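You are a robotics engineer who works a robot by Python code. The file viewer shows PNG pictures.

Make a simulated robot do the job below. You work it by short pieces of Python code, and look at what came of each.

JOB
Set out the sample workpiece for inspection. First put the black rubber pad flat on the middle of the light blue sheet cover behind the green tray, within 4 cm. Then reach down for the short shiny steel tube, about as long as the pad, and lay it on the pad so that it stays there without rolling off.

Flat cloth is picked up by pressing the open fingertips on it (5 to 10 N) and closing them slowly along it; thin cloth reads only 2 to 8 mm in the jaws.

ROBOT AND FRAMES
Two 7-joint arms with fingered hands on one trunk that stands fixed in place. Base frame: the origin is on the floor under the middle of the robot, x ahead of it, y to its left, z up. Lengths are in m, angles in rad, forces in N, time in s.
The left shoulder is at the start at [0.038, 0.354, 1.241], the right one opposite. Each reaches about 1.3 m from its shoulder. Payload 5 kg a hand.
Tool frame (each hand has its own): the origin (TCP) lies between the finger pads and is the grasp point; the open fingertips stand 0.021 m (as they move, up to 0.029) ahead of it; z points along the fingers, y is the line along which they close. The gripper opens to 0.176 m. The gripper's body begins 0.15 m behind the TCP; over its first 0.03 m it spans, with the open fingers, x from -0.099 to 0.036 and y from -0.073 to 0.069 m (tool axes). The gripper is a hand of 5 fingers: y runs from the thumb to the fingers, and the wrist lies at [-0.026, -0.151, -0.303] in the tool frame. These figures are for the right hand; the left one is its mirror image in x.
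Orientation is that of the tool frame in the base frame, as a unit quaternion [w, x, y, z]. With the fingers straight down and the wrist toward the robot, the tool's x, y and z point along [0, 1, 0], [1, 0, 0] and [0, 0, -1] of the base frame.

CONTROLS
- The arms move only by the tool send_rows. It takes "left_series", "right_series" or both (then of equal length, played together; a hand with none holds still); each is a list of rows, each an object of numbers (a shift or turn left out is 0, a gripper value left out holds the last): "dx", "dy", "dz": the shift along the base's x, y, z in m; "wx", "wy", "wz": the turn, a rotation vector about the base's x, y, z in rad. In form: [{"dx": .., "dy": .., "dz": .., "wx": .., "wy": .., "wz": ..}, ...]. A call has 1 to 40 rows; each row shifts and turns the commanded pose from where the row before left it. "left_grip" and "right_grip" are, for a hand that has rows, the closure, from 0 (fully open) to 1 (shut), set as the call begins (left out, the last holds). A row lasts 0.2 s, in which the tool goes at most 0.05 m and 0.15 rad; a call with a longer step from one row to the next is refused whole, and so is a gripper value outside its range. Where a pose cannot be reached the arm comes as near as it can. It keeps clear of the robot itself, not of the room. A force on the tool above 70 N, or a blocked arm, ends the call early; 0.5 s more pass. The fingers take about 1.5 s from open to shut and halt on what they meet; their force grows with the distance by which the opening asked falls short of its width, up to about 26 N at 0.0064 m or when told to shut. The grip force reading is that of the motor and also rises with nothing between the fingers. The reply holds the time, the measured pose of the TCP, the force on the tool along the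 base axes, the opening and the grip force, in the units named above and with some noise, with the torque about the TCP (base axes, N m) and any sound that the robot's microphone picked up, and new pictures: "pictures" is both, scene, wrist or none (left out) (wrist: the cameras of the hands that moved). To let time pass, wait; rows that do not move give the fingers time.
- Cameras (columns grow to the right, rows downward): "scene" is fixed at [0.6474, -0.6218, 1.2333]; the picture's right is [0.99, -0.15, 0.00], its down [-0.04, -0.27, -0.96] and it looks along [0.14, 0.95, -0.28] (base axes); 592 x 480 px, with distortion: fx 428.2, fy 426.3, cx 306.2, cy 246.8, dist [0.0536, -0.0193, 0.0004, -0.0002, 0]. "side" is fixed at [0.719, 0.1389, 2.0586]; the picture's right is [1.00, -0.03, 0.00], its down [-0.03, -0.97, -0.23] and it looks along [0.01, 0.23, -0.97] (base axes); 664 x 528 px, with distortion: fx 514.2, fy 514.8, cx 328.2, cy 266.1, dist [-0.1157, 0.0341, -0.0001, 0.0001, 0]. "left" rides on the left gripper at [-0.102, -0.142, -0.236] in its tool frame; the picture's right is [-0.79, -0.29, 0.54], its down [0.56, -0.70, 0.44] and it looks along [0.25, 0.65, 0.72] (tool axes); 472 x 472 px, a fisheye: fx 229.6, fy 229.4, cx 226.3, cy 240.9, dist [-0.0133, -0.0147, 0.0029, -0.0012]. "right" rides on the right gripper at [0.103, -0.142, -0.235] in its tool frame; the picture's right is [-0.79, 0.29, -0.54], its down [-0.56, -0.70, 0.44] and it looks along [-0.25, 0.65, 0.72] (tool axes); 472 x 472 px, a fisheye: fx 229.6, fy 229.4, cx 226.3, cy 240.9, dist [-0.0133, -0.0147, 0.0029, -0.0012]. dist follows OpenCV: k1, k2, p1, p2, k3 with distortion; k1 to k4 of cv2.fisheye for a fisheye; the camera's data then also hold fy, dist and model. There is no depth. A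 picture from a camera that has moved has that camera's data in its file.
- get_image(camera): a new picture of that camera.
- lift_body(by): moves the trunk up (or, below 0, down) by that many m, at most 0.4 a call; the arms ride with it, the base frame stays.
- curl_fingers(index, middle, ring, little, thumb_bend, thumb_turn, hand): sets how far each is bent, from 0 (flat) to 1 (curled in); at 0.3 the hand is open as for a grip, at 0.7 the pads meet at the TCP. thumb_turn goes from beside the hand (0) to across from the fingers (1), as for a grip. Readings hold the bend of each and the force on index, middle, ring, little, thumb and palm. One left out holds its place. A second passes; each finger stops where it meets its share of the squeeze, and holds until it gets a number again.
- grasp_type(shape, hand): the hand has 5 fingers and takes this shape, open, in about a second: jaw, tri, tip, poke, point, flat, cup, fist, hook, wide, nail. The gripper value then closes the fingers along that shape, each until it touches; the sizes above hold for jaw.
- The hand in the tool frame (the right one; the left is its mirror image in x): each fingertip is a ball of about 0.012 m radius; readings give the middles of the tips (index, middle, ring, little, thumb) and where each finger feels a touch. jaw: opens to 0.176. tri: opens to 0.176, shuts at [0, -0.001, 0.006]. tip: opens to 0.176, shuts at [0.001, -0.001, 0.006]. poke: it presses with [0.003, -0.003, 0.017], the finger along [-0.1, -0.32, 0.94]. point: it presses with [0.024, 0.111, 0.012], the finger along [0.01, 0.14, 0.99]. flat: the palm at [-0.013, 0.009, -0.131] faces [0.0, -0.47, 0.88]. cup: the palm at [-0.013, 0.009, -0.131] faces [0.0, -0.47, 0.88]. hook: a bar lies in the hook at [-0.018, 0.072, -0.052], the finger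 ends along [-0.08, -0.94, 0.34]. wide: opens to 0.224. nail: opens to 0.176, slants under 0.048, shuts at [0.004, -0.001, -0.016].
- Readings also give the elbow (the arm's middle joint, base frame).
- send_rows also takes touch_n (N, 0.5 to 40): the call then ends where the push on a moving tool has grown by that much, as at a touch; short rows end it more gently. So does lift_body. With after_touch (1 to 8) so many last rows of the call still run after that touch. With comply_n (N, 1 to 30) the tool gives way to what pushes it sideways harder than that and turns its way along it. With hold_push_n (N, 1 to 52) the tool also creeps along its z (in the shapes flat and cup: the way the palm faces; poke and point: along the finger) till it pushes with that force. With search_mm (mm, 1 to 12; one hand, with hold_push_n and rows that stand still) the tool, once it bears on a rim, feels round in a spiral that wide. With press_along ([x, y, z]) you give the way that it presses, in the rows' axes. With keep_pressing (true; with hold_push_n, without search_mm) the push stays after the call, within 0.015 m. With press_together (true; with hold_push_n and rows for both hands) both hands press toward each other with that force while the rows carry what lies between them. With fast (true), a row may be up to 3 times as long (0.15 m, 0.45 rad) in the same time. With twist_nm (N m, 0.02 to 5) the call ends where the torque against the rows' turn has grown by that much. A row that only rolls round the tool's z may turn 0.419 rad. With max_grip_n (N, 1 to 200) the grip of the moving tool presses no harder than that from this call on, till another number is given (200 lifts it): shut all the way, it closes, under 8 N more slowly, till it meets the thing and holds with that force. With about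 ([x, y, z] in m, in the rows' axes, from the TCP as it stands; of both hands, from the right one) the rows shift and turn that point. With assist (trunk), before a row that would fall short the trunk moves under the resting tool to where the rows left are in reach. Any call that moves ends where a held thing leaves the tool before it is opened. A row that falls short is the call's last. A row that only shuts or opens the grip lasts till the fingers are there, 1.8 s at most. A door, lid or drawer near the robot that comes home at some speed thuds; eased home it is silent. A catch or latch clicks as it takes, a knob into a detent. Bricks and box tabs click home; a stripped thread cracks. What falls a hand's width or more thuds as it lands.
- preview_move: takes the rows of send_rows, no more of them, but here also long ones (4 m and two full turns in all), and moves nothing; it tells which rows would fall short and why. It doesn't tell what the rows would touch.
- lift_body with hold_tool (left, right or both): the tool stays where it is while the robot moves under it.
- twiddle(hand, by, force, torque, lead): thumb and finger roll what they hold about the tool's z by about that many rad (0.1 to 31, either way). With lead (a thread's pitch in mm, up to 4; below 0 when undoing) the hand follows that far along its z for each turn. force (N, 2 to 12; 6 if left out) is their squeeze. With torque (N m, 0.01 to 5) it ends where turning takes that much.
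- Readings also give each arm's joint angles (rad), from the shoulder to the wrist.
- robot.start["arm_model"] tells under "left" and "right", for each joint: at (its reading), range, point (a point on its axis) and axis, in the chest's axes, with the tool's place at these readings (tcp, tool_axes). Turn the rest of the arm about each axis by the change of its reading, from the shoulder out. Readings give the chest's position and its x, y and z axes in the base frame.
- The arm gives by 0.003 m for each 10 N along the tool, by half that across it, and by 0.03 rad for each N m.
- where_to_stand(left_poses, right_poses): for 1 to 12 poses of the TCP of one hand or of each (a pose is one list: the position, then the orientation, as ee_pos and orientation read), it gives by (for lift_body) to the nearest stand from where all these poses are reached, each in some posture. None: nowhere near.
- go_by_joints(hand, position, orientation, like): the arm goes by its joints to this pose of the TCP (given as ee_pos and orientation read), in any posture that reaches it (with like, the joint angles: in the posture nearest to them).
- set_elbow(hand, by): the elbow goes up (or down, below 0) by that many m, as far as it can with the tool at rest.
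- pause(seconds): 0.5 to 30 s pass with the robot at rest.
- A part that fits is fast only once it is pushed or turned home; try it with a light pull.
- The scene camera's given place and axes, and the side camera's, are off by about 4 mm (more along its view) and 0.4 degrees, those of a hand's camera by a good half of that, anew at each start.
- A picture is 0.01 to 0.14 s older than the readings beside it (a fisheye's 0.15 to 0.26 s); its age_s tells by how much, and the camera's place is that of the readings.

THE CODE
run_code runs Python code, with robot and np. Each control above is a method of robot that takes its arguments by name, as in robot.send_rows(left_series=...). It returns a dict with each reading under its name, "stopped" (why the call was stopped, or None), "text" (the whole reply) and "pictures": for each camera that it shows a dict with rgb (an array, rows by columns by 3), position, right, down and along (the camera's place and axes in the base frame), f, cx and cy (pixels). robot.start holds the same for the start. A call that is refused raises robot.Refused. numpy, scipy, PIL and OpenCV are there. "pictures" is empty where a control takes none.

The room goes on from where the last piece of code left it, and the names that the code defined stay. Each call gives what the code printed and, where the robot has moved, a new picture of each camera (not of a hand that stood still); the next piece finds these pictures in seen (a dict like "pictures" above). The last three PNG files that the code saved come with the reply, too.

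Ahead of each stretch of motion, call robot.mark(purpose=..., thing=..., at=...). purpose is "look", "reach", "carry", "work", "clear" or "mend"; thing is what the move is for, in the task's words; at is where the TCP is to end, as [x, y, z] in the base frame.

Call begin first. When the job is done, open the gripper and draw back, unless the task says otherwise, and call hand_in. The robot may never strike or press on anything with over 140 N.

Request:
begin()

```text
The code runs in /workdir/runs/start0.
time_s: 0.0
left_ee_pos: [0.5884, 0.7045, 1.136]
left_orientation: [-0.001, 0.705, 0.709, -0.001]
left_ft_force: [-0.4, -0.1, 0.4]
left_ft_torque: [0.03, 0.01, -0.01]
left_opening: 0.176
left_finger_force: 0.0
left_shape: jaw
left_bend: [0.3, 0.3, 0.3, 0.3, 0.3, 0.97]
left_finger forces: [0.0, 0.0, 0.0, 0.0, 0.0, 0.1]
left_fingertips: [[-0.011, 0.0996, 0.0058], [0.0191, 0.1004, 0.0075], [0.0477, 0.1004, 0.0003], [0.0751, 0.0982, -0.0323], [-0.0004, -0.1013, 0.0044]]
left_joint angles: [0.278, 1.306, 0.48, 2.025, 1.358, -1.689, 0.328]
left_elbow: [0.095, 0.8401, 1.137]
right_ee_pos: [0.6625, 0.0222, 1.208]
right_orientation: [0.0, 0.707, 0.707, 0.0]
right_ft_force: [0.1, 0.0, -1.4]
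right_ft_torque: [-0.04, 0.0, 0.01]
right_opening: 0.1755
right_finger_force: 0.2
right_shape: jaw
right_bend: [0.3, 0.3, 0.3, 0.3, 0.3, 0.97]
right_finger forces: [0.0, 0.0, 0.0, 0.0, 0.0, 0.0]
right_fingertips: [[0.011, 0.1003, 0.0059], [-0.0196, 0.1, 0.0072], [-0.0478, 0.1014, -0.0002], [-0.0757, 0.0975, -0.0319], [0.0009, -0.1007, 0.0035]]
right_joint angles: [1.742, 0.183, -1.08, 1.852, 1.091, -2.035, 1.415]
right_elbow: [0.5273, -0.4119, 1.3091]
trunk travel left (down, up): [-0.4, 0.401]
chest position: [0.0358, 0.0001, 1.2415]
chest axes: [[0.9964, -0.0001, -0.0844], [0.0001, 1.0, -0.0002], [0.0844, 0.0001, 0.9964]]
at 0 s; pictures: scene, right, left, side
```

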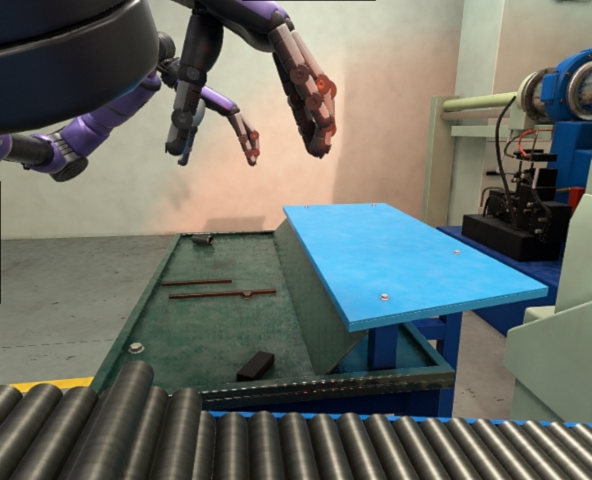

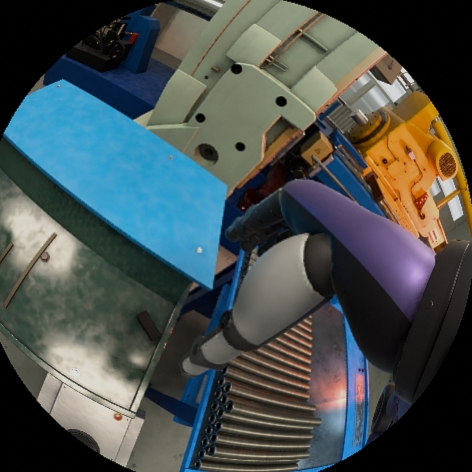

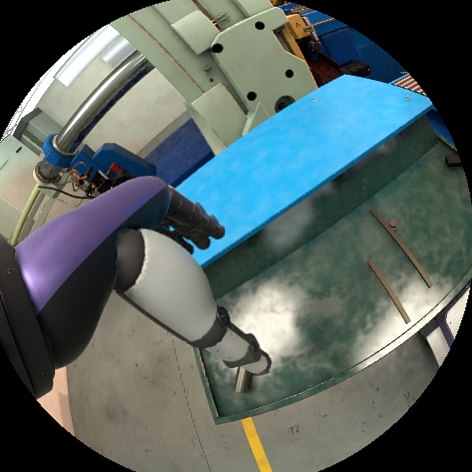

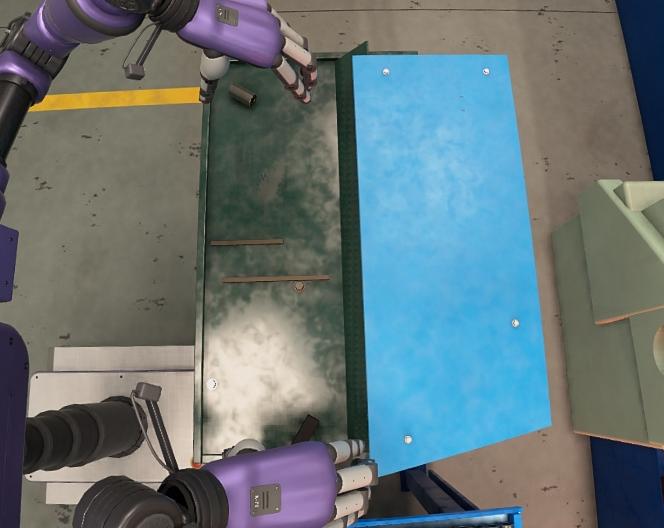

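```python
import numpy as np, cv2
from PIL import Image
S=robot.start
print(S.keys())
for k,p in S['pictures'].items():
    print(k,{a:(b if a!='rgb' else b.shape) for a,b in p.items()})
print(S['arm_model'])
def big(p,name,box=None,s=3):
    im=Image.fromarray(p['rgb'])
    if box: im=im.crop(box)
    im=im.resize((im.width*s,im.height*s),Image.BICUBIC); im.save(name)
big(S['pictures']['scene'],'a.png',(60,180,560,430),3)
big(S['pictures']['side'],'b.png',(150,20,600,528),2)
```

```text
dict_keys(['stopped', 'text', 'time_s', 'left_ee_pos', 'left_orientation', 'left_ft_force', 'left_ft_torque', 'left_opening', 'left_finger_force', 'left_shape', 'left_bend', 'left_finger forces', 'left_fingertips', 'left_joint angles', 'left_elbow', 'right_ee_pos', 'right_orientation', 'right_ft_force', 'right_ft_torque', 'right_opening', 'right_finger_force', 'right_shape', 'right_bend', 'right_finger forces', 'right_fingertips', 'right_joint angles', 'right_elbow', 'trunk travel left (down, up)', 'chest position', 'chest axes', 'pictures', 'arm_model'])
scene {'position': array([ 0.6474, -0.6218,  1.2333]), 'right': array([ 0.9892, -0.1468,  0.    ]), 'down': array([-0.0404, -0.2722, -0.9614]), 'along': array([ 0.1412,  0.951 , -0.2751]), 'f': 428.2, 'cx': 306.2, 'cy': 246.8, 'fy': 426.3, 'dist': array([ 0.0536, -0.0193,  0.0004, -0.0002,  0.    ]), 'model': 'radial', 'age_s': 0.049, 'rgb': (480, 592, 3)}
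right {'position': array([0.521 , 0.1257, 1.4448]), 'right': array([ 0.2862, -0.7906,  0.5412]), 'down': array([-0.7027, -0.5572, -0.4425]), 'along': array([ 0.6514, -0.2537, -0.7151]), 'f': 229.6, 'cx': 226.3, 'cy': 240.9, 'fy': 229.4, 'dist': array([-0.0133, -0.0147,  0.0029, -0.0012]), 'model': 'fisheye', 'age_s': 0.238, 'rgb': (472, 472, 3)}
left {'position': array([0.4486, 0.6012, 1.3707]), 'right': array([-0.2825, -0.794 , -0.5384]), 'down': array([-0.7074,  0.5515, -0.4421]), 'along': array([ 0.648 ,  0.256 , -0.7174]), 'f': 229.6, 'cx': 226.3, 'cy': 240.9, 'fy': 229.4, 'dist': array([-0.0133, -0.0147,  0.0029, -0.0012]), 'model': 'fisheye', 'age_s': 0.213, 'rgb': (472, 472, 3)}
side {'position': array([0.719 , 0.1389, 2.0586]), 'right': array([ 0.9995, -0.0305,  0.    ]), 'down': array([-0.0297, -0.9737, -0.2257]), 'along': array([ 0.0069,  0.2256, -0.9742]), 'f': 514.2, 'cx': 328.2, 'cy': 266.1, 'fy': 514.8, 'dist': array([-1.157e-01,  3.410e-02, -1.000e-04,  1.000e-04,  0.000e+00]), 'model': 'radial', 'age_s': 0.082, 'rgb': (528, 664, 3)}
{'left': {'at': [0.27733, 1.30516, 0.48014, 2.02528, 1.35787, -1.68913, 0.3276], 'range': [[-1.15192, 2.96706], [-0.40143, 2.56563], [-2.56563, 2.56563], [0.03491, 2.51327], [-2.86234, 2.86234], [-2.00713, 2.00713], [-3.00197, 3.00197]], 'point': [[0.0022, 0.2682, -0.0005], [0.0022, 0.3539, -0.0005], [0.0135, 0.4985, -0.0382], [0.0664, 0.8401, -0.1009], [0.1712, 0.8275, 0.0084], [0.3639, 0.7289, 0.235], [0.4011, 0.7292, 0.1945]], 'axis': [[0.0, -1.0, -0.0002], [0.9578, 0.0, 0.2875], [-0.0755, -0.965, 0.2513], [0.6885, -0.2327, -0.6869], [-0.615, 0.3147, -0.723], [-0.2302, -0.9486, -0.2171], [-0.6763, -0.0045, 0.7366]], 'slides': [False, False, False, False, False, False, False], 'tcp': [0.5434, 0.7038, -0.0517], 'tool_axes': [[-0.0072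, 1.0, -0.0006], [0.9953, 0.0072, 0.0968], [0.0968, 0.0001, -0.9953]]}, 'right': {'at': [1.74254, 0.18274, -1.08001, 1.85214, 1.09031, -2.03505, 1.41476], 'range': [[-1.15192, 2.96706], [-0.40143, 2.56563], [-2.56563, 2.56563], [0.03491, 2.51327], [-2.86234, 2.86234], [-2.00713, 2.00713], [-3.00197, 3.00197]], 'point': [[0.0022, -0.2686, -0.0006], [0.0022, -0.3543, -0.0006], [0.147, -0.3815, 0.0266], [0.4872, -0.4132, 0.1083], [0.4925, -0.2805, 0.1821], [0.4296, -0.0036, 0.3147], [0.4668, -0.0036, 0.2743]], 'axis': [[0.0, -1.0, -0.0002], [0.185, 0.0002, -0.9827], [0.9664, -0.1818, 0.1819], [-0.2473, -0.4636, 0.8508], [-0.2007, 0.8836, 0.4231], [0.7262, -0.1557, 0.6696], [0.6778, -0.0006, -0.7352]], 'slides': [False, False, False, False, False, False, False], 'tcp': [0.6095, 0.0225, 0.0284], 'tool_axes': [[0.0007, 1.0, -0.0002], [0.9951, -0.0006, 0.0988], [0.0988, -0.0003, -0.9951]]}}
at 0 s; pictures: a.png, b.png
```

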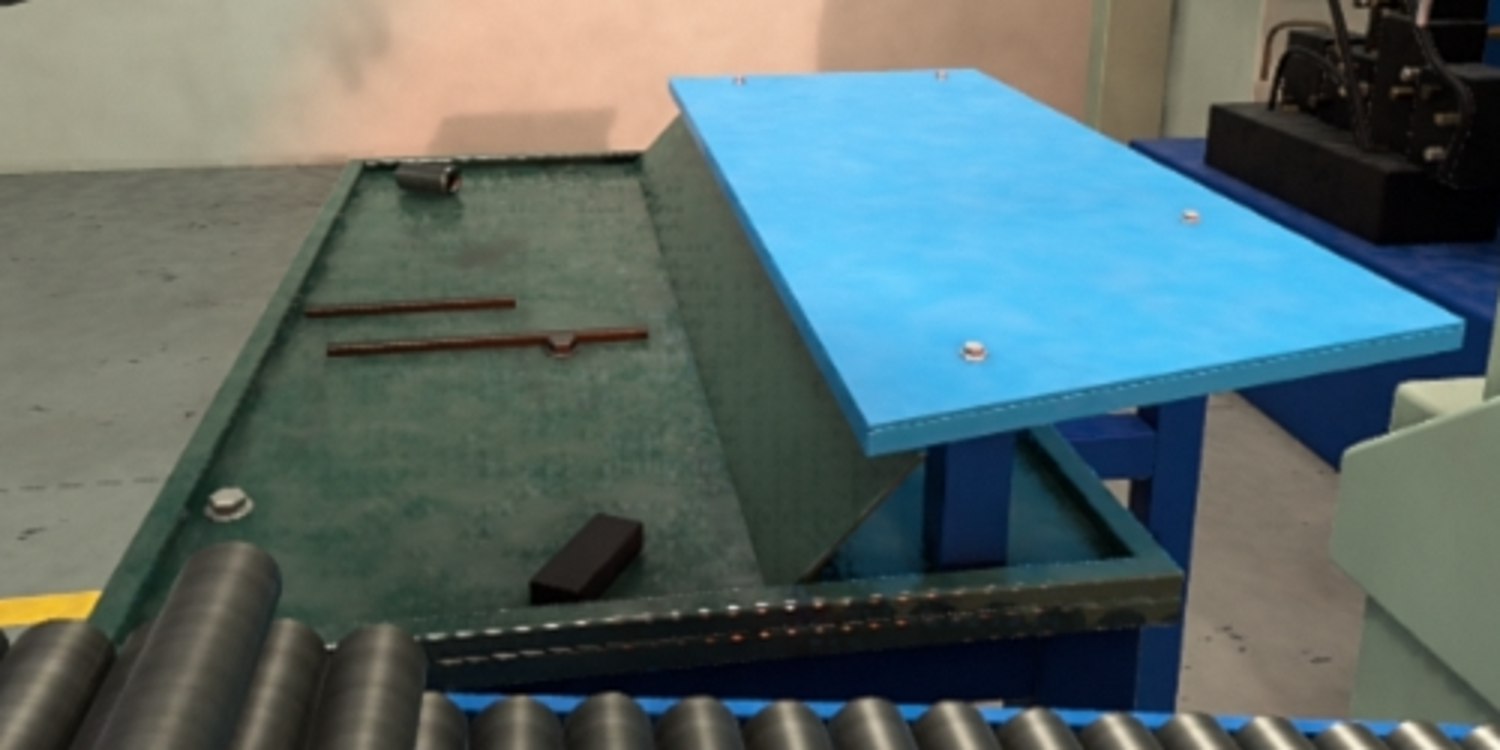

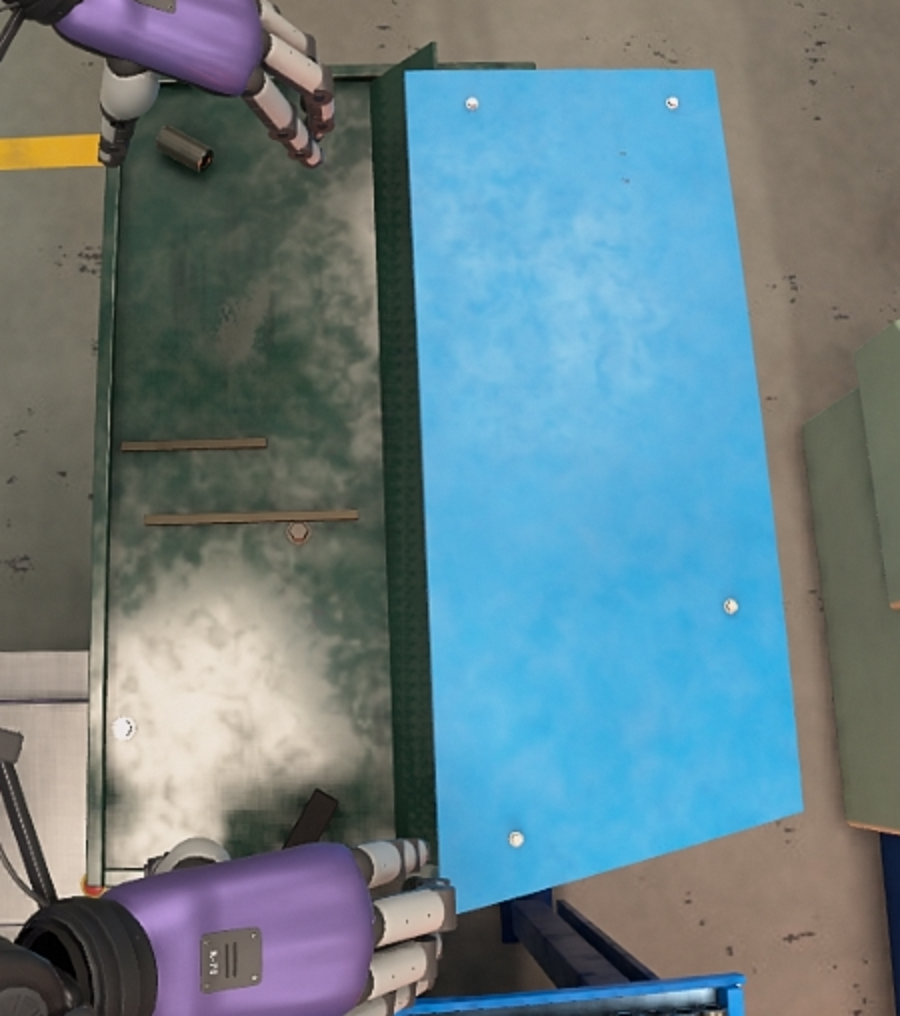

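```python
P0=S['pictures']
def ray(p,uv):
    K=np.array([[p['f'],0,p['cx']],[0,p['fy'],p['cy']],[0,0,1.]])
    pt=np.array(uv,float).reshape(1,1,2)
    if p['model']=='fisheye':
        xd=(uv[0]-p['cx'])/p['f']; yd=(uv[1]-p['cy'])/p['fy']
        td=np.hypot(xd,yd); k=p['dist']; t=td
        for i in range(30):
            t=td/(1+k[0]*t**2+k[1]*t**4+k[2]*t**6+k[3]*t**8)
        d=np.array([np.sin(t)*xd/max(td,1e-9),np.sin(t)*yd/max(td,1e-9),np.cos(t)])
    else:
        n=cv2.undistortPointsIter(pt,K,np.array(p['dist']),None,None,(3,100,1e-10)).ravel()
        d=np.array([n[0],n[1],1.])
    w=d[0]*p['right']+d[1]*p['down']+d[2]*p['along']
    return np.array(p['position']),w/np.linalg.norm(w)
def proj(p,X):
    X=np.array(X,float)-p['position']
    c=np.array([X@p['right'],X@p['down'],X@p['along']])
    k=p['dist']
    if p['model']=='fisheye':
        r=np.hypot(c[0],c[1]); t=np.arctan2(r,c[2])
        td=t*(1+k[0]*t**2+k[1]*t**4+k[2]*t**6+k[3]*t**8)
        return np.array([p['cx']+p['f']*td*c[0]/r,p['cy']+p['fy']*td*c[1]/r])
    x,y=c[0]/c[2],c[1]/c[2]; r2=x*x+y*y
    g=1+k[0]*r2+k[1]*r2**2+k[4]*r2**3
    xd=x*g+2*k[2]*x*y+k[3]*(r2+2*x*x); yd=y*g+k[2]*(r2+2*y*y)+2*k[3]*x*y
    return np.array([p['cx']+p['f']*xd,p['cy']+p['fy']*yd])
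def tri(*obs):
    A=np.zeros((3,3));b=np.zeros(3)
    for p,uv in obs:
        o,d=ray(p,uv); M=np.eye(3)-np.outer(d,d); A+=M; b+=M@o
    X=np.linalg.solve(A,b)
    return X.round(4),[ (proj(p,X)-uv).round(1) for p,uv in obs]
def onz(p,uv,z):
    o,d=ray(p,uv); return (o+d*(z-o[2])/d[2]).round(4)
def zoom(p,name,c,h=30,s=14,gam=1.0,marks=()):
    # grid-labelled crop; pixel centres on integer coords
    x0,y0=int(c[0]-h),int(c[1]-h)
    rgb=(255*(p['rgb']/255.)**gam).astype(np.uint8)
    im=np.array(Image.fromarray(rgb).crop((x0,y0,x0+2*h,y0+2*h)).resize((2*h*s,2*h*s),Image.BICUBIC)).copy()
    for x in range((x0//10+1)*10,x0+2*h,10):
        X=int((x-x0+.5)*s); cv2.line(im,(X,0),(X,12),(255,255,0),1); cv2.putText(im,str(x),(X+2,24),0,.45,(255,255,0),1)
    for y in range((y0//10+1)*10,y0+2*h,10):
        Y=int((y-y0+.5)*s); cv2.line(im,(0,Y),(12,Y),(255,255,0),1); cv2.putText(im,str(y),(14,Y+4),0,.45,(255,255,0),1)
    for x in range((x0//10+1)*10,x0+2*h,10):
        for y in range((y0//10+1)*10,y0+2*h,10):
            cv2.circle(im,(int((x-x0+.5)*s),int((y-y0+.5)*s)),1,(255,255,0),-1)
    for m in marks:
        u=proj(p,m); cv2.circle(im,(int((u[0]-x0+.5)*s),int((u[1]-y0+.5)*s)),3,(255,0,0),-1)
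    if name: Image.fromarray(im).save(name)
    return im
sc,sd=P0['scene'],P0['side']
def A(u,v): return (60+(u+.5)/3-.5,180+(v+.5)/3-.5)
def B(u,v): return (150+(u+.5)/2-.5,20+(v+.5)/2-.5)
for n,a,b in [('c_far_near',(669,78),(405,70)),('c_far_far',(974,69),(714,69)),('c_near_far',(1463,318),(803,811)),
  ('bolt1',(739,79),(472,103)),('bolt2',(941,74),(672,102)),('bolt3',(1190,215),(731,606)),('bolt4',(973,349),(516,839)),
  ('traybolt',(228,499),(123,728)),('nut',(562,342),(298,532)),('bar1L',(306,312),(122,446)),('bar1R',(515,301),(266,442)),('bar2L',(328,349),(146,520)),('bar2R',(647,332),(358,515)),('tube',(428,178),(186,149))]:
    print(n,*tri((sc,A(*a)),(sd,B(*b))))
a=zoom(sc,None,(256,367),30,10,.6);b=zoom(sd,None,(305,430),30,10,.6);c=zoom(P0['right'],None,(148,325),30,10,.6)
Image.fromarray(np.hstack([a,b,c])).save('a.png')
a=zoom(sc,None,(203,239),20,15,.7);b=zoom(sd,None,(243,95),20,15,.7);c=zoom(P0['left'],None,(243,380),20,15,.7)
Image.fromarray(np.hstack([a,b,c])).save('b.png')
```

```text
c_far_near [0.7976 0.9397 0.9442] [array([ 1.7, -0.1]), array([-2.5, -0.1])]
c_far_far [1.1887 0.9358 0.9471] [array([ 2.3, -0.4]), array([-3.5, -0.4])]
c_near_far [1.1861 0.0361 0.9526] [array([ 2.3, -0.5]), array([-1.7, -0.8])]
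bolt1 [0.8773 0.8851 0.9511] [array([ 1.9, -0.1]), array([-2.7, -0.2])]
bolt2 [1.1279 0.8842 0.9512] [array([ 2. , -0.3]), array([-2.9, -0.3])]
bolt3 [1.1273 0.2567 0.9546] [array([ 1.9, -0.4]), array([-1.8, -0.6])]
bolt4 [0.8779 0.0222 0.9553] [array([ 1.6, -0.2]), array([-1.2, -0.3])]
traybolt [0.4406 0.1473 0.8294] [array([1.6, 0. ]), array([-1.2,  0.2])]
nut [0.6511 0.3769 0.8293] [array([ 1.4, -0. ]), array([-1.4, -0. ])]
bar1L [0.4306 0.4933 0.8243] [array([1.9, 0.1]), array([-1.9,  0.2])]
bar1R [0.6117 0.4929 0.8248] [array([1.8, 0. ]), array([-1.9,  0. ])]
bar2L [0.4634 0.3975 0.8264] [array([1.8, 0.1]), array([-1.7,  0.2])]
bar2R [0.7237 0.3966 0.8261] [array([ 1.8, -0.1]), array([-1.8, -0.1])]
tube [0.505  0.9028 0.8365] [array([2.1, 0.1]), array([-2.7,  0.1])]
at 0 s; pictures: a.png, b.png
```

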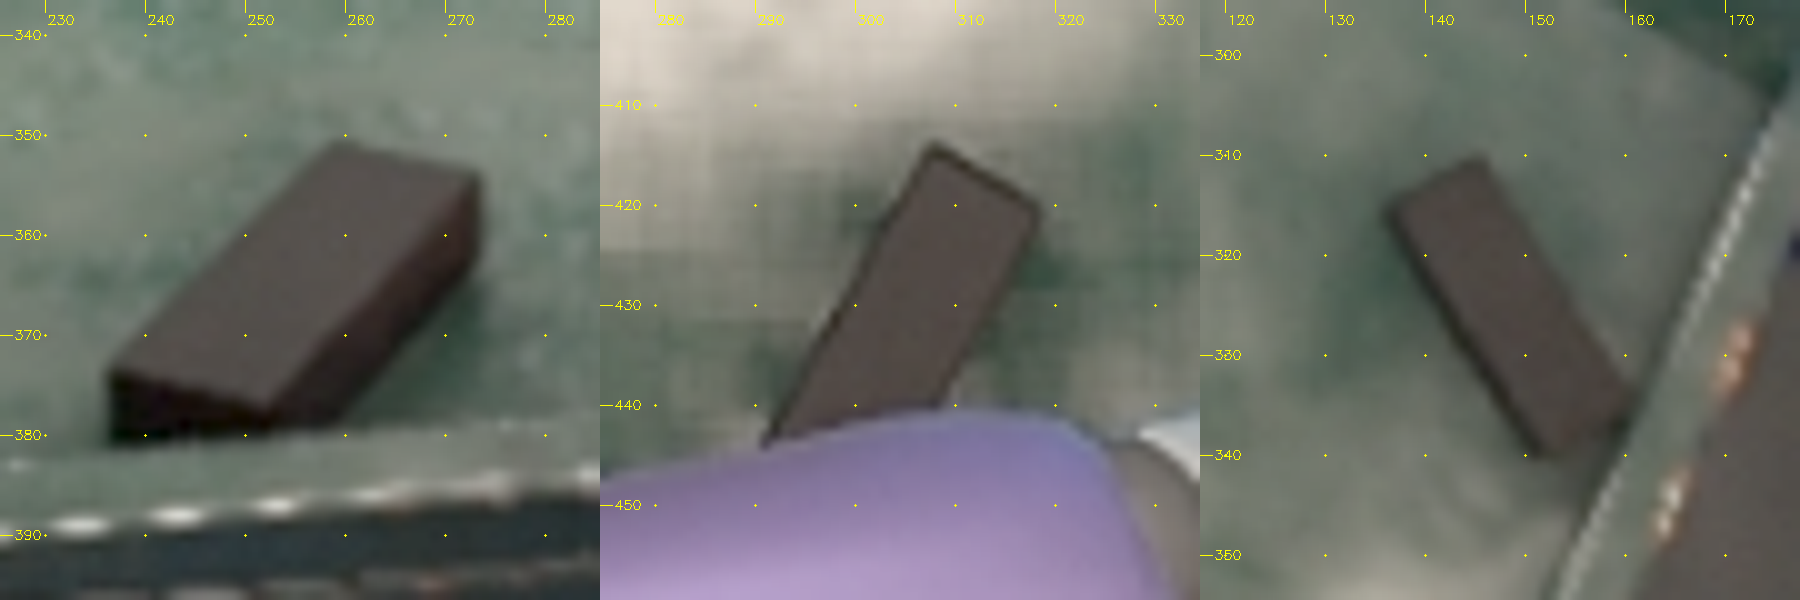

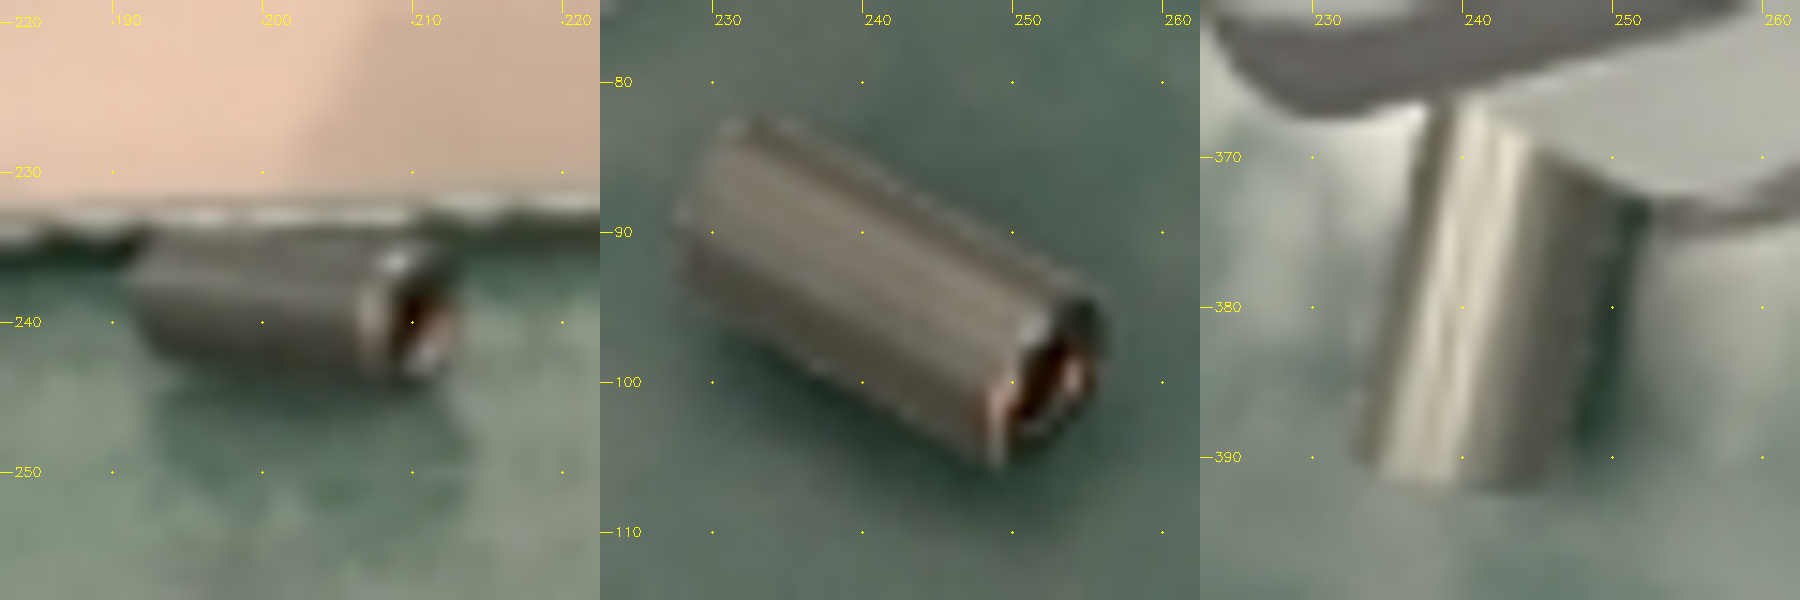

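```python
def crop(p,name,box,s,gam=0.8):
    x0,y0,x1,y1=box
    rgb=(255*(p['rgb']/255.)**gam).astype(np.uint8)
    im=np.array(Image.fromarray(rgb).crop(box).resize(((x1-x0)*s,(y1-y0)*s),Image.BICUBIC)).copy()
    for x in range((x0//20+1)*20,x1,20):
        X=int((x-x0+.5)*s); cv2.putText(im,str(x),(X-12,14),0,.45,(255,255,0),1)
    for y in range((y0//20+1)*20,y1,20):
        Y=int((y-y0+.5)*s); cv2.putText(im,str(y),(2,Y+4),0,.45,(255,255,0),1)
    for x in range((x0//20+1)*20,x1,20):
        for y in range((y0//20+1)*20,y1,20):
            cv2.circle(im,(int((x-x0+.5)*s),int((y-y0+.5)*s)),1,(255,255,0),-1)
    if name: Image.fromarray(im).save(name)
    return im
crop(P0['right'],'a.png',(0,70,240,430),4)
crop(P0['left'],'b.png',(170,60,472,430),4)
```

```text
at 0 s; pictures: a.png, b.png
```

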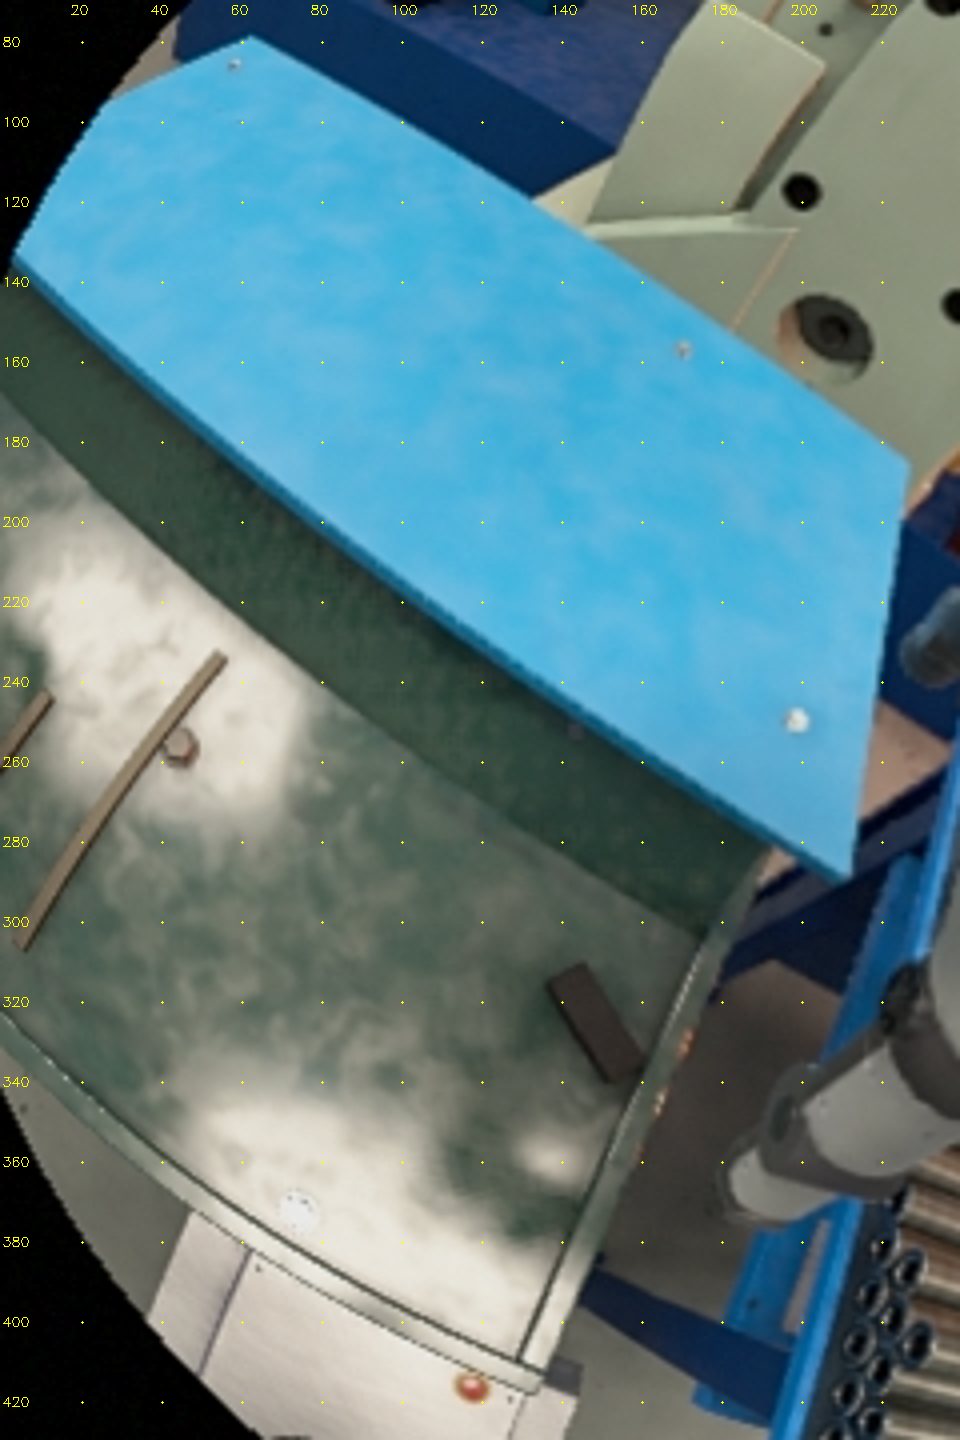

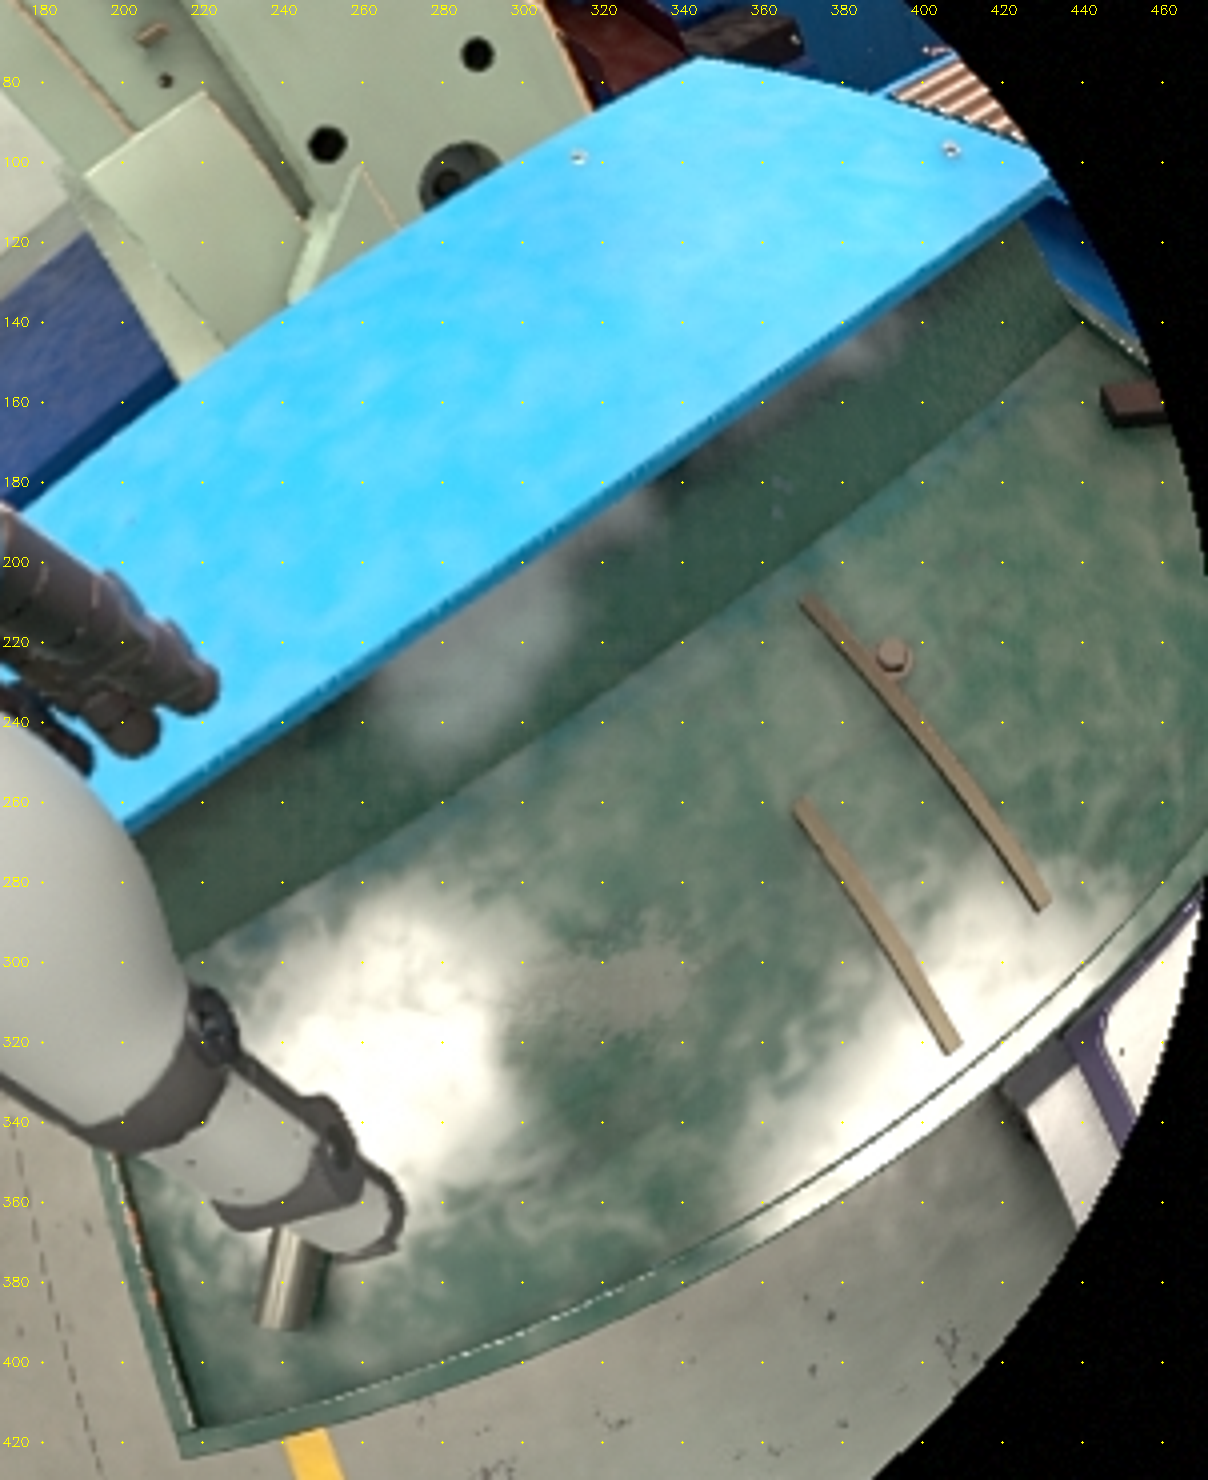

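```python
from scipy.optimize import least_squares
from scipy.spatial.transform import Rotation as Rot
def Rr(u,v): return ((u+.5)/4-.5,70+(v+.5)/4-.5)
def Ll(u,v): return (170+(u+.5)/4-.5,60+(v+.5)/4-.5)
OBS={
'c_ln':{'scene':A(669,78),'side':B(405,70)},
'c_lf':{'scene':A(974,69),'side':B(714,69),'right':Rr(251,35)},
'c_rf':{'scene':A(1463,318),'side':B(803,811),'right':Rr(910,465),'left':Ll(699,56)},
'c_rn':{'scene':A(868,427),'right':Rr(852,876)},
'b1':{'scene':A(739,79),'side':B(472,103)},
'b2':{'scene':A(941,74),'side':B(672,102),'right':Rr(234,64)},
'b3':{'scene':A(1190,215),'side':B(731,606),'right':Rr(684,349),'left':Ll(578,156)},
'b4':{'scene':A(973,349),'side':B(516,839),'right':Rr(797,720),'left':Ll(951,149)},
'tb':{'scene':A(228,497),'side':B(123,728),'right':Rr(297,1210)},
'nut':{'scene':A(562,340),'side':B(298,532),'right':Rr(178,746),'left':Ll(892,654)},
'1L':{'scene':A(306,311),'side':B(122,446),'left':Ll(955,1050)},
'1R':{'scene':A(515,300),'side':B(266,442),'left':Ll(801,801),'right':Rr(50,695)},
'2L':{'scene':A(328,348),'side':B(146,520),'left':Ll(1045,907),'right':Rr(20,948)},
'2R':{'scene':A(647,331),'side':B(358,515),'left':Ll(806,595),'right':Rr(222,654)},
'p1':{'scene':(259.2,350.6),'side':(307.7,413.7),'right':(136.3,315.2)},
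'p2':{'scene':(273.6,353.8),'side':(318.8,420.2),'right':(145.3,309.8)},
'p3':{'scene':(252.2,377.2),'right':(161,335)},
'p4':{'scene':(236.2,373.5),'right':(152,340.2)},
}
cams=['scene','side','right','left']
def adj(p,x):
    q=dict(p); R=Rot.from_rotvec(x[3:]).as_matrix()
    M=np.array([p['right'],p['down'],p['along']]).T
    q['position']=np.array(p['position'])+M@x[:3]
    M=M@R; q['right'],q['down'],q['along']=M[:,0],M[:,1],M[:,2]
    return q
names=list(OBS)
X0=np.array([tri(*[(P0[c],uv) for c,uv in OBS[n].items()])[0] for n in names])
sig={'scene':[.003,.003,.005]+[.005]*3,'side':[.003,.003,.005]+[.005]*3,'right':[.0018,.0018,.003]+[.004]*3,'left':[.0018,.0018,.003]+[.004]*3}
def res(x):
    r=[];C={}
    for i,c in enumerate(cams):
        C[c]=adj(P0[c],x[6*i:6*i+6]); r+=list(x[6*i:6*i+6]/sig[c])
    X=x[24:].reshape(-1,3)
    for n,Xi in zip(names,X):
        for c,uv in OBS[n].items(): r+=list((proj(C[c],Xi)-uv)/.4)
    return np.array(r)
sol=least_squares(res,np.r_[np.zeros(24),X0.ravel()],loss='soft_l1')
CX={c:sol.x[6*i:6*i+6] for i,c in enumerate(cams)}
C={c:adj(P0[c],CX[c]) for c in cams}
for c in cams: print(c,CX[c].round(4))
PT={}
for n in names:
    X,e=tri(*[(C[c],uv) for c,uv in OBS[n].items()]); PT[n]=X; print(n,X,e)
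print('tube end',tri((C['scene'],(210,239.6)),(C['side'],(252.3,99.6))))
print('tube end2',tri((C['scene'],(194,238)),(C['side'],(231,88.6)),(C['left'],(239.5,390))))
```

```text
scene [ 0.0009 -0.0005 -0.0016  0.0049  0.0075 -0.0014]
side [-0.      0.0011  0.0048 -0.0062  0.0003 -0.0031]
right [ 0.0002 -0.0005 -0.001   0.0005 -0.0002  0.0016]
left [ 0.      0.0007 -0.     -0.0026  0.0019  0.001 ]
c_ln [0.8012 0.9168 0.9566] [array([-0.1, -0. ]), array([0.2, 0. ])]
c_lf [1.1865 0.9142 0.9597] [array([ 0.2, -0.2]), array([-0.1, -0.2]), array([0. , 0.2])]
c_rf [1.1862 0.0296 0.9593] [array([ 0.1, -0.1]), array([-0.1,  0.1]), array([ 0.1, -0.2]), array([0.2, 0.2])]
c_rn [ 0.8014 -0.0613  0.957 ] [array([ 0.8, -0.5]), array([-0.3,  0.5])]
b1 [0.8796 0.864  0.9629] [array([ 0., -0.]), array([-0.,  0.])]
b2 [1.1266 0.8635 0.9626] [array([-0.1,  0.1]), array([0.2, 0.2]), array([ 0. , -0.1])]
b3 [1.1278 0.2484 0.9617] [array([-0.1,  0.2]), array([ 0.3, -0. ]), array([-0.1, -0.1]), array([ 0.1, -0.1])]
b4 [0.8798 0.0165 0.961 ] [array([-0.1,  0.3]), array([-0.2, -0.2]), array([0.1, 0.2]), array([-0.3, -0.3])]
tb [0.4482 0.1404 0.8392] [array([ 0.3, -0.1]), array([ 0.2, -0.5]), array([0.3, 0.6])]
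nut [0.6562 0.3666 0.8404] [array([-0.2,  0.1]), array([ 0.2, -0.4]), array([ 0.2, -0.2]), array([ 0.3, -0. ])]
1L [0.4395 0.4789 0.837 ] [array([ 0.2, -0.1]), array([-0.2,  0.3]), array([-0.2,  0.1])]
1R [0.6179 0.4773 0.8379] [array([ 0.2, -0.1]), array([-0. ,  0.7]), array([-0.2,  0.3]), array([-0.2, -0.2])]
2L [0.4706 0.3855 0.8367] [array([-0.1,  0.4]), array([-0.3,  0.2]), array([ 0.1, -0.4]), array([-0.3, -0.5])]
2R [0.7284 0.3848 0.8385] [array([ 0.4, -0.4]), array([0.1, 0. ]), array([-0. ,  0.2]), array([0.1, 0.4])]
p1 [0.6714 0.0671 0.8485] [array([-0.4,  0.1]), array([-0. ,  0.1]), array([ 0. , -0.3])]
p2 [0.6966 0.0522 0.8488] [array([ 0. , -0.1]), array([0.1, 0. ]), array([-0. ,  0.1])]
p3 [ 0.6568 -0.0153  0.8488] [array([-0.2,  0. ]), array([ 0.1, -0.1])]
p4 [6.319e-01 6.000e-04 8.480e-01] [array([-0.1,  0. ]), array([ 0. , -0.1])]
tube end (array([0.5405, 0.862 , 0.8519]), [array([ 0.1, -0. ]), array([-0.1,  0. ])])
tube end2 (array([0.4842, 0.8981, 0.8511]), [array([ 0.4, -0.2]), array([ 0.3, -0.1]), array([0.5, 0.7])])
at 0 s; pictures: none, as the robot has not moved
```

```python
print('rim near-right inner top',tri((C['right'],Rr(520,1360)),(C['side'],B(104,868))))
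print('rim near-left outer top',tri((C['left'],Ll(180,1452)),(C['scene'],A(350,160))))
for z in (0.85,0.86,0.87):
    print(z,'right rim inner/outer scene',onz(C['scene'],(245,381.3),z),onz(C['scene'],(245,386.7),z),'right cam',onz(C['right'],(161,335),z),onz(C['right'],Rr(700,940),z))
print('pad bottom', [ (z,proj(C['scene'],[0.6966,0.0522,z]).round(1)) for z in (0.828,0.83,0.832,0.834)])
print('plate foot',onz(C['right'],Rr(700,940),.831),onz(C['scene'],A(765,583),.831),onz(C['side'],B(392,760),.831),onz(C['side'],B(374,150),.831))
print('left rim',onz(C['left'],Ll(197,1425),.855),onz(C['left'],Ll(120,1165),.855),onz(C['side'],B(350,78),.855),onz(C['side'],B(120,170),.855))
R0=np.array([[0,1,0],[1,0,0],[0,0,-1.]]).T
def Rz(a): return Rot.from_rotvec([0,0,np.radians(a)]).as_matrix()
def quat(R):
    q=Rot.from_matrix(R).as_quat(); return [q[3],q[0],q[1],q[2]]
def Rq(q): return Rot.from_quat([q[1],q[2],q[3],q[0]]).as_matrix()
def pose(p,R): return [float(v) for v in list(p)+quat(R)]
for yaw in (-30,0,20,40,60):
    try:
        r=robot.where_to_stand(right_poses=[pose([.992,.44,.97],Rz(yaw)@R0)]); print('R',yaw,r['text'])
    except Exception as e: print(e)
print(robot.where_to_stand(right_poses=[pose([.664,.026,.845],Rz(-30.6)@R0)])['text'])
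print(robot.where_to_stand(left_poses=[pose([.664,.026,.845],Rz(-30.6)@R0),pose([.992,.44,.97],Rz(0)@R0),pose([.512,.88,.85],Rz(57)@R0)])['text'])
```

```text
rim near-right inner top (array([ 0.4311, -0.0162,  0.8572]), [array([-0. , -0.1]), array([-0.1,  0.1])])
rim near-left outer top (array([0.4116, 1.0068, 0.8453]), [array([0.6, 1.1]), array([ 1. , -0.2])])
0.85 right rim inner/outer scene [ 0.6457 -0.0267  0.85  ] [ 0.6455 -0.0411  0.85  ] right cam [ 0.6561 -0.015   0.85  ] [ 0.7539 -0.0141  0.85  ]
0.86 right rim inner/outer scene [ 0.6458 -0.0422  0.86  ] [ 0.6456 -0.0563  0.86  ] right cam [ 0.6539 -0.0127  0.86  ] [ 0.75   -0.0117  0.86  ]
0.87 right rim inner/outer scene [ 0.6459 -0.0577  0.87  ] [ 0.6456 -0.0714  0.87  ] right cam [ 0.6516 -0.0103  0.87  ] [ 0.7461 -0.0094  0.87  ]
pad bottom [(0.828, array([273.8, 364.3])), (0.83, array([273.8, 363.3])), (0.832, array([273.8, 362.3])), (0.834, array([273.8, 361.3]))]
plate foot [ 0.7613 -0.0186  0.831 ] [0.7619 0.0066 0.831 ] [0.7597 0.0956 0.831 ] [0.7635 0.8819 0.831 ]
left rim [0.4326 0.9799 0.855 ] [0.6291 0.9794 0.855 ] [0.734  0.9781 0.855 ] [0.4294 0.8496 0.855 ]
R -30 by: None
R 0 by: None
R 20 by: None
R 40 by: None
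R 60 by: None
by: 0.0
by: 0.0
at 0 s; pictures: scene, side
```

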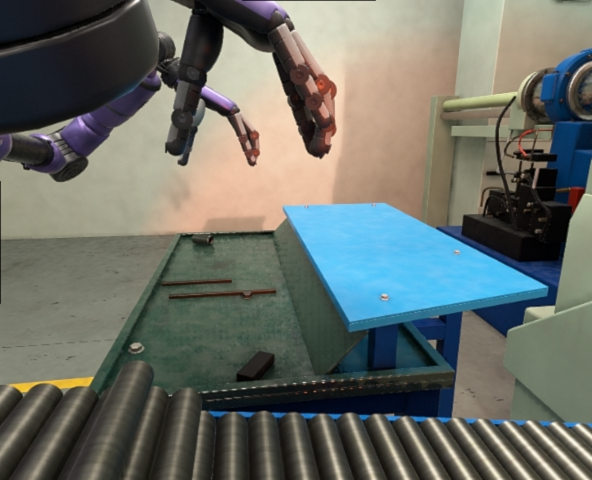

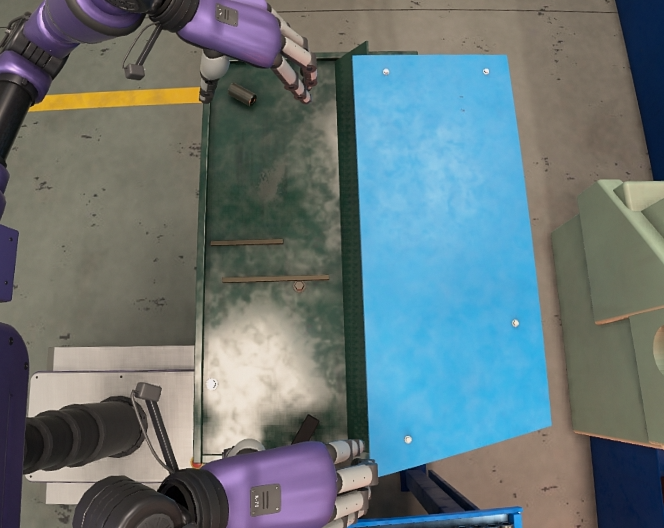

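```python
print('conveyor edge',[onz(C['side'],(450,512),z) for z in (.8,.9,1.0)],[onz(C['scene'],(400,416),z) for z in (.8,.9,1.0)])
print('long tubes top',[onz(C['scene'],(137,362),z) for z in (.9,.95,1.0)])
def ony(p,uv,y):
    o,d=ray(p,uv); return (o+d*(y-o[1])/d[1]).round(4)
crop(sc,'a.png',(140,0,360,180),5)
last=S
def cur(h='left'): return np.array(last[h+'_ee_pos']),Rq(last[h+'_orientation'])
def mkrows(ps,Rs):
    out=[]
    for i in range(1,len(ps)):
        d=ps[i]-ps[i-1]; w=Rot.from_matrix(Rs[i]@Rs[i-1].T).as_rotvec()
        out.append(dict(zip(['dx','dy','dz','wx','wy','wz'],map(float,np.r_[d,w]))))
    return out
from scipy.interpolate import BSpline
def path(pts,Ra,Rb,n=None,step=.04,rot_span=(0,1)):
    pts=np.array(pts,float); k=min(3,len(pts)-1); m=len(pts)
    t=np.r_[[0]*k,np.linspace(0,1,m-k+1),[1]*k]
    c=BSpline(t,pts,k)(np.linspace(0,1,600)); s=np.r_[0,np.cumsum(np.linalg.norm(np.diff(c,axis=0),axis=1))]
    w=Rot.from_matrix(Rb@Ra.T).as_rotvec()
    if n is None: n=int(np.ceil(max(s[-1]/step,np.linalg.norm(w)/.1/(rot_span[1]-rot_span[0]))))+2
    v=np.minimum(1,np.minimum(np.arange(n)+1,n-np.arange(n))/3.); u=np.r_[0,np.cumsum(v)]/v.sum()
    ps=np.array([[np.interp(x*s[-1],s,c[:,j]) for j in range(3)] for x in u])
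    f=np.clip((u-rot_span[0])/(rot_span[1]-rot_span[0]),0,1)
    Rs=[Rot.from_rotvec(w*x).as_matrix()@Ra for x in f]
    return ps,Rs
padc=np.mean([PT[k] for k in ('p1','p2','p3','p4')],0); ax=(PT['p1']+PT['p2']-PT['p3']-PT['p4'])[:2]/2
print(padc,np.linalg.norm(ax),np.degrees(np.arctan2(ax[1],ax[0])))
yawP=np.degrees(np.arctan2(ax[1],ax[0]))-90
RP=Rz(yawP)@R0
g=padc+RP[:,0]*.007
pl,Rl=cur('left'); pr,Rr_=cur('right')
hov=np.array([g[0]-.01,g[1],0.99])
ps,Rs=path([pl,[.64,.2,1.10],hov],Rl,RP); L=mkrows(ps,Rs)
ps2,Rs2=path([pr,[.62,-.27,1.25]],Rr_,Rr_,n=11); Rw=mkrows(ps2,Rs2)+[{}]*(len(L)-11)
print(len(L)); print(robot.preview_move(left_series=L,right_series=Rw)['text'])
```

```text
conveyor edge [array([ 0.9948, -0.1716,  0.8   ]), array([ 0.9728, -0.1468,  0.9   ]), array([ 0.9508, -0.122 ,  1.    ])] [array([ 0.8814, -0.0785,  0.8   ]), array([ 0.8277, -0.204 ,  0.9   ]), array([ 0.774 , -0.3294,  1.    ])]
long tubes top [array([ 0.4917, -0.0294,  0.9   ]), array([ 0.5151, -0.1182,  0.95  ]), array([ 0.5385, -0.2071,  1.    ])]
[0.664175 0.02615  0.848525] 0.07785321123755908 59.3833333814679
20
every row is in reach
left fingertips at the last pose, as now bent (base frame): [[0.736, -0.028, 0.984], [0.752, -0.002, 0.983], [0.767, 0.023, 0.99], [0.778, 0.047, 1.022], [0.569, 0.084, 0.985]]
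right fingertips at the last pose, as now bent (base frame): [[0.719, -0.259, 1.246], [0.719, -0.289, 1.245], [0.72, -0.318, 1.252], [0.717, -0.345, 1.284], [0.518, -0.27, 1.248]]
at 0 s; pictures: scene, side, a.png
```

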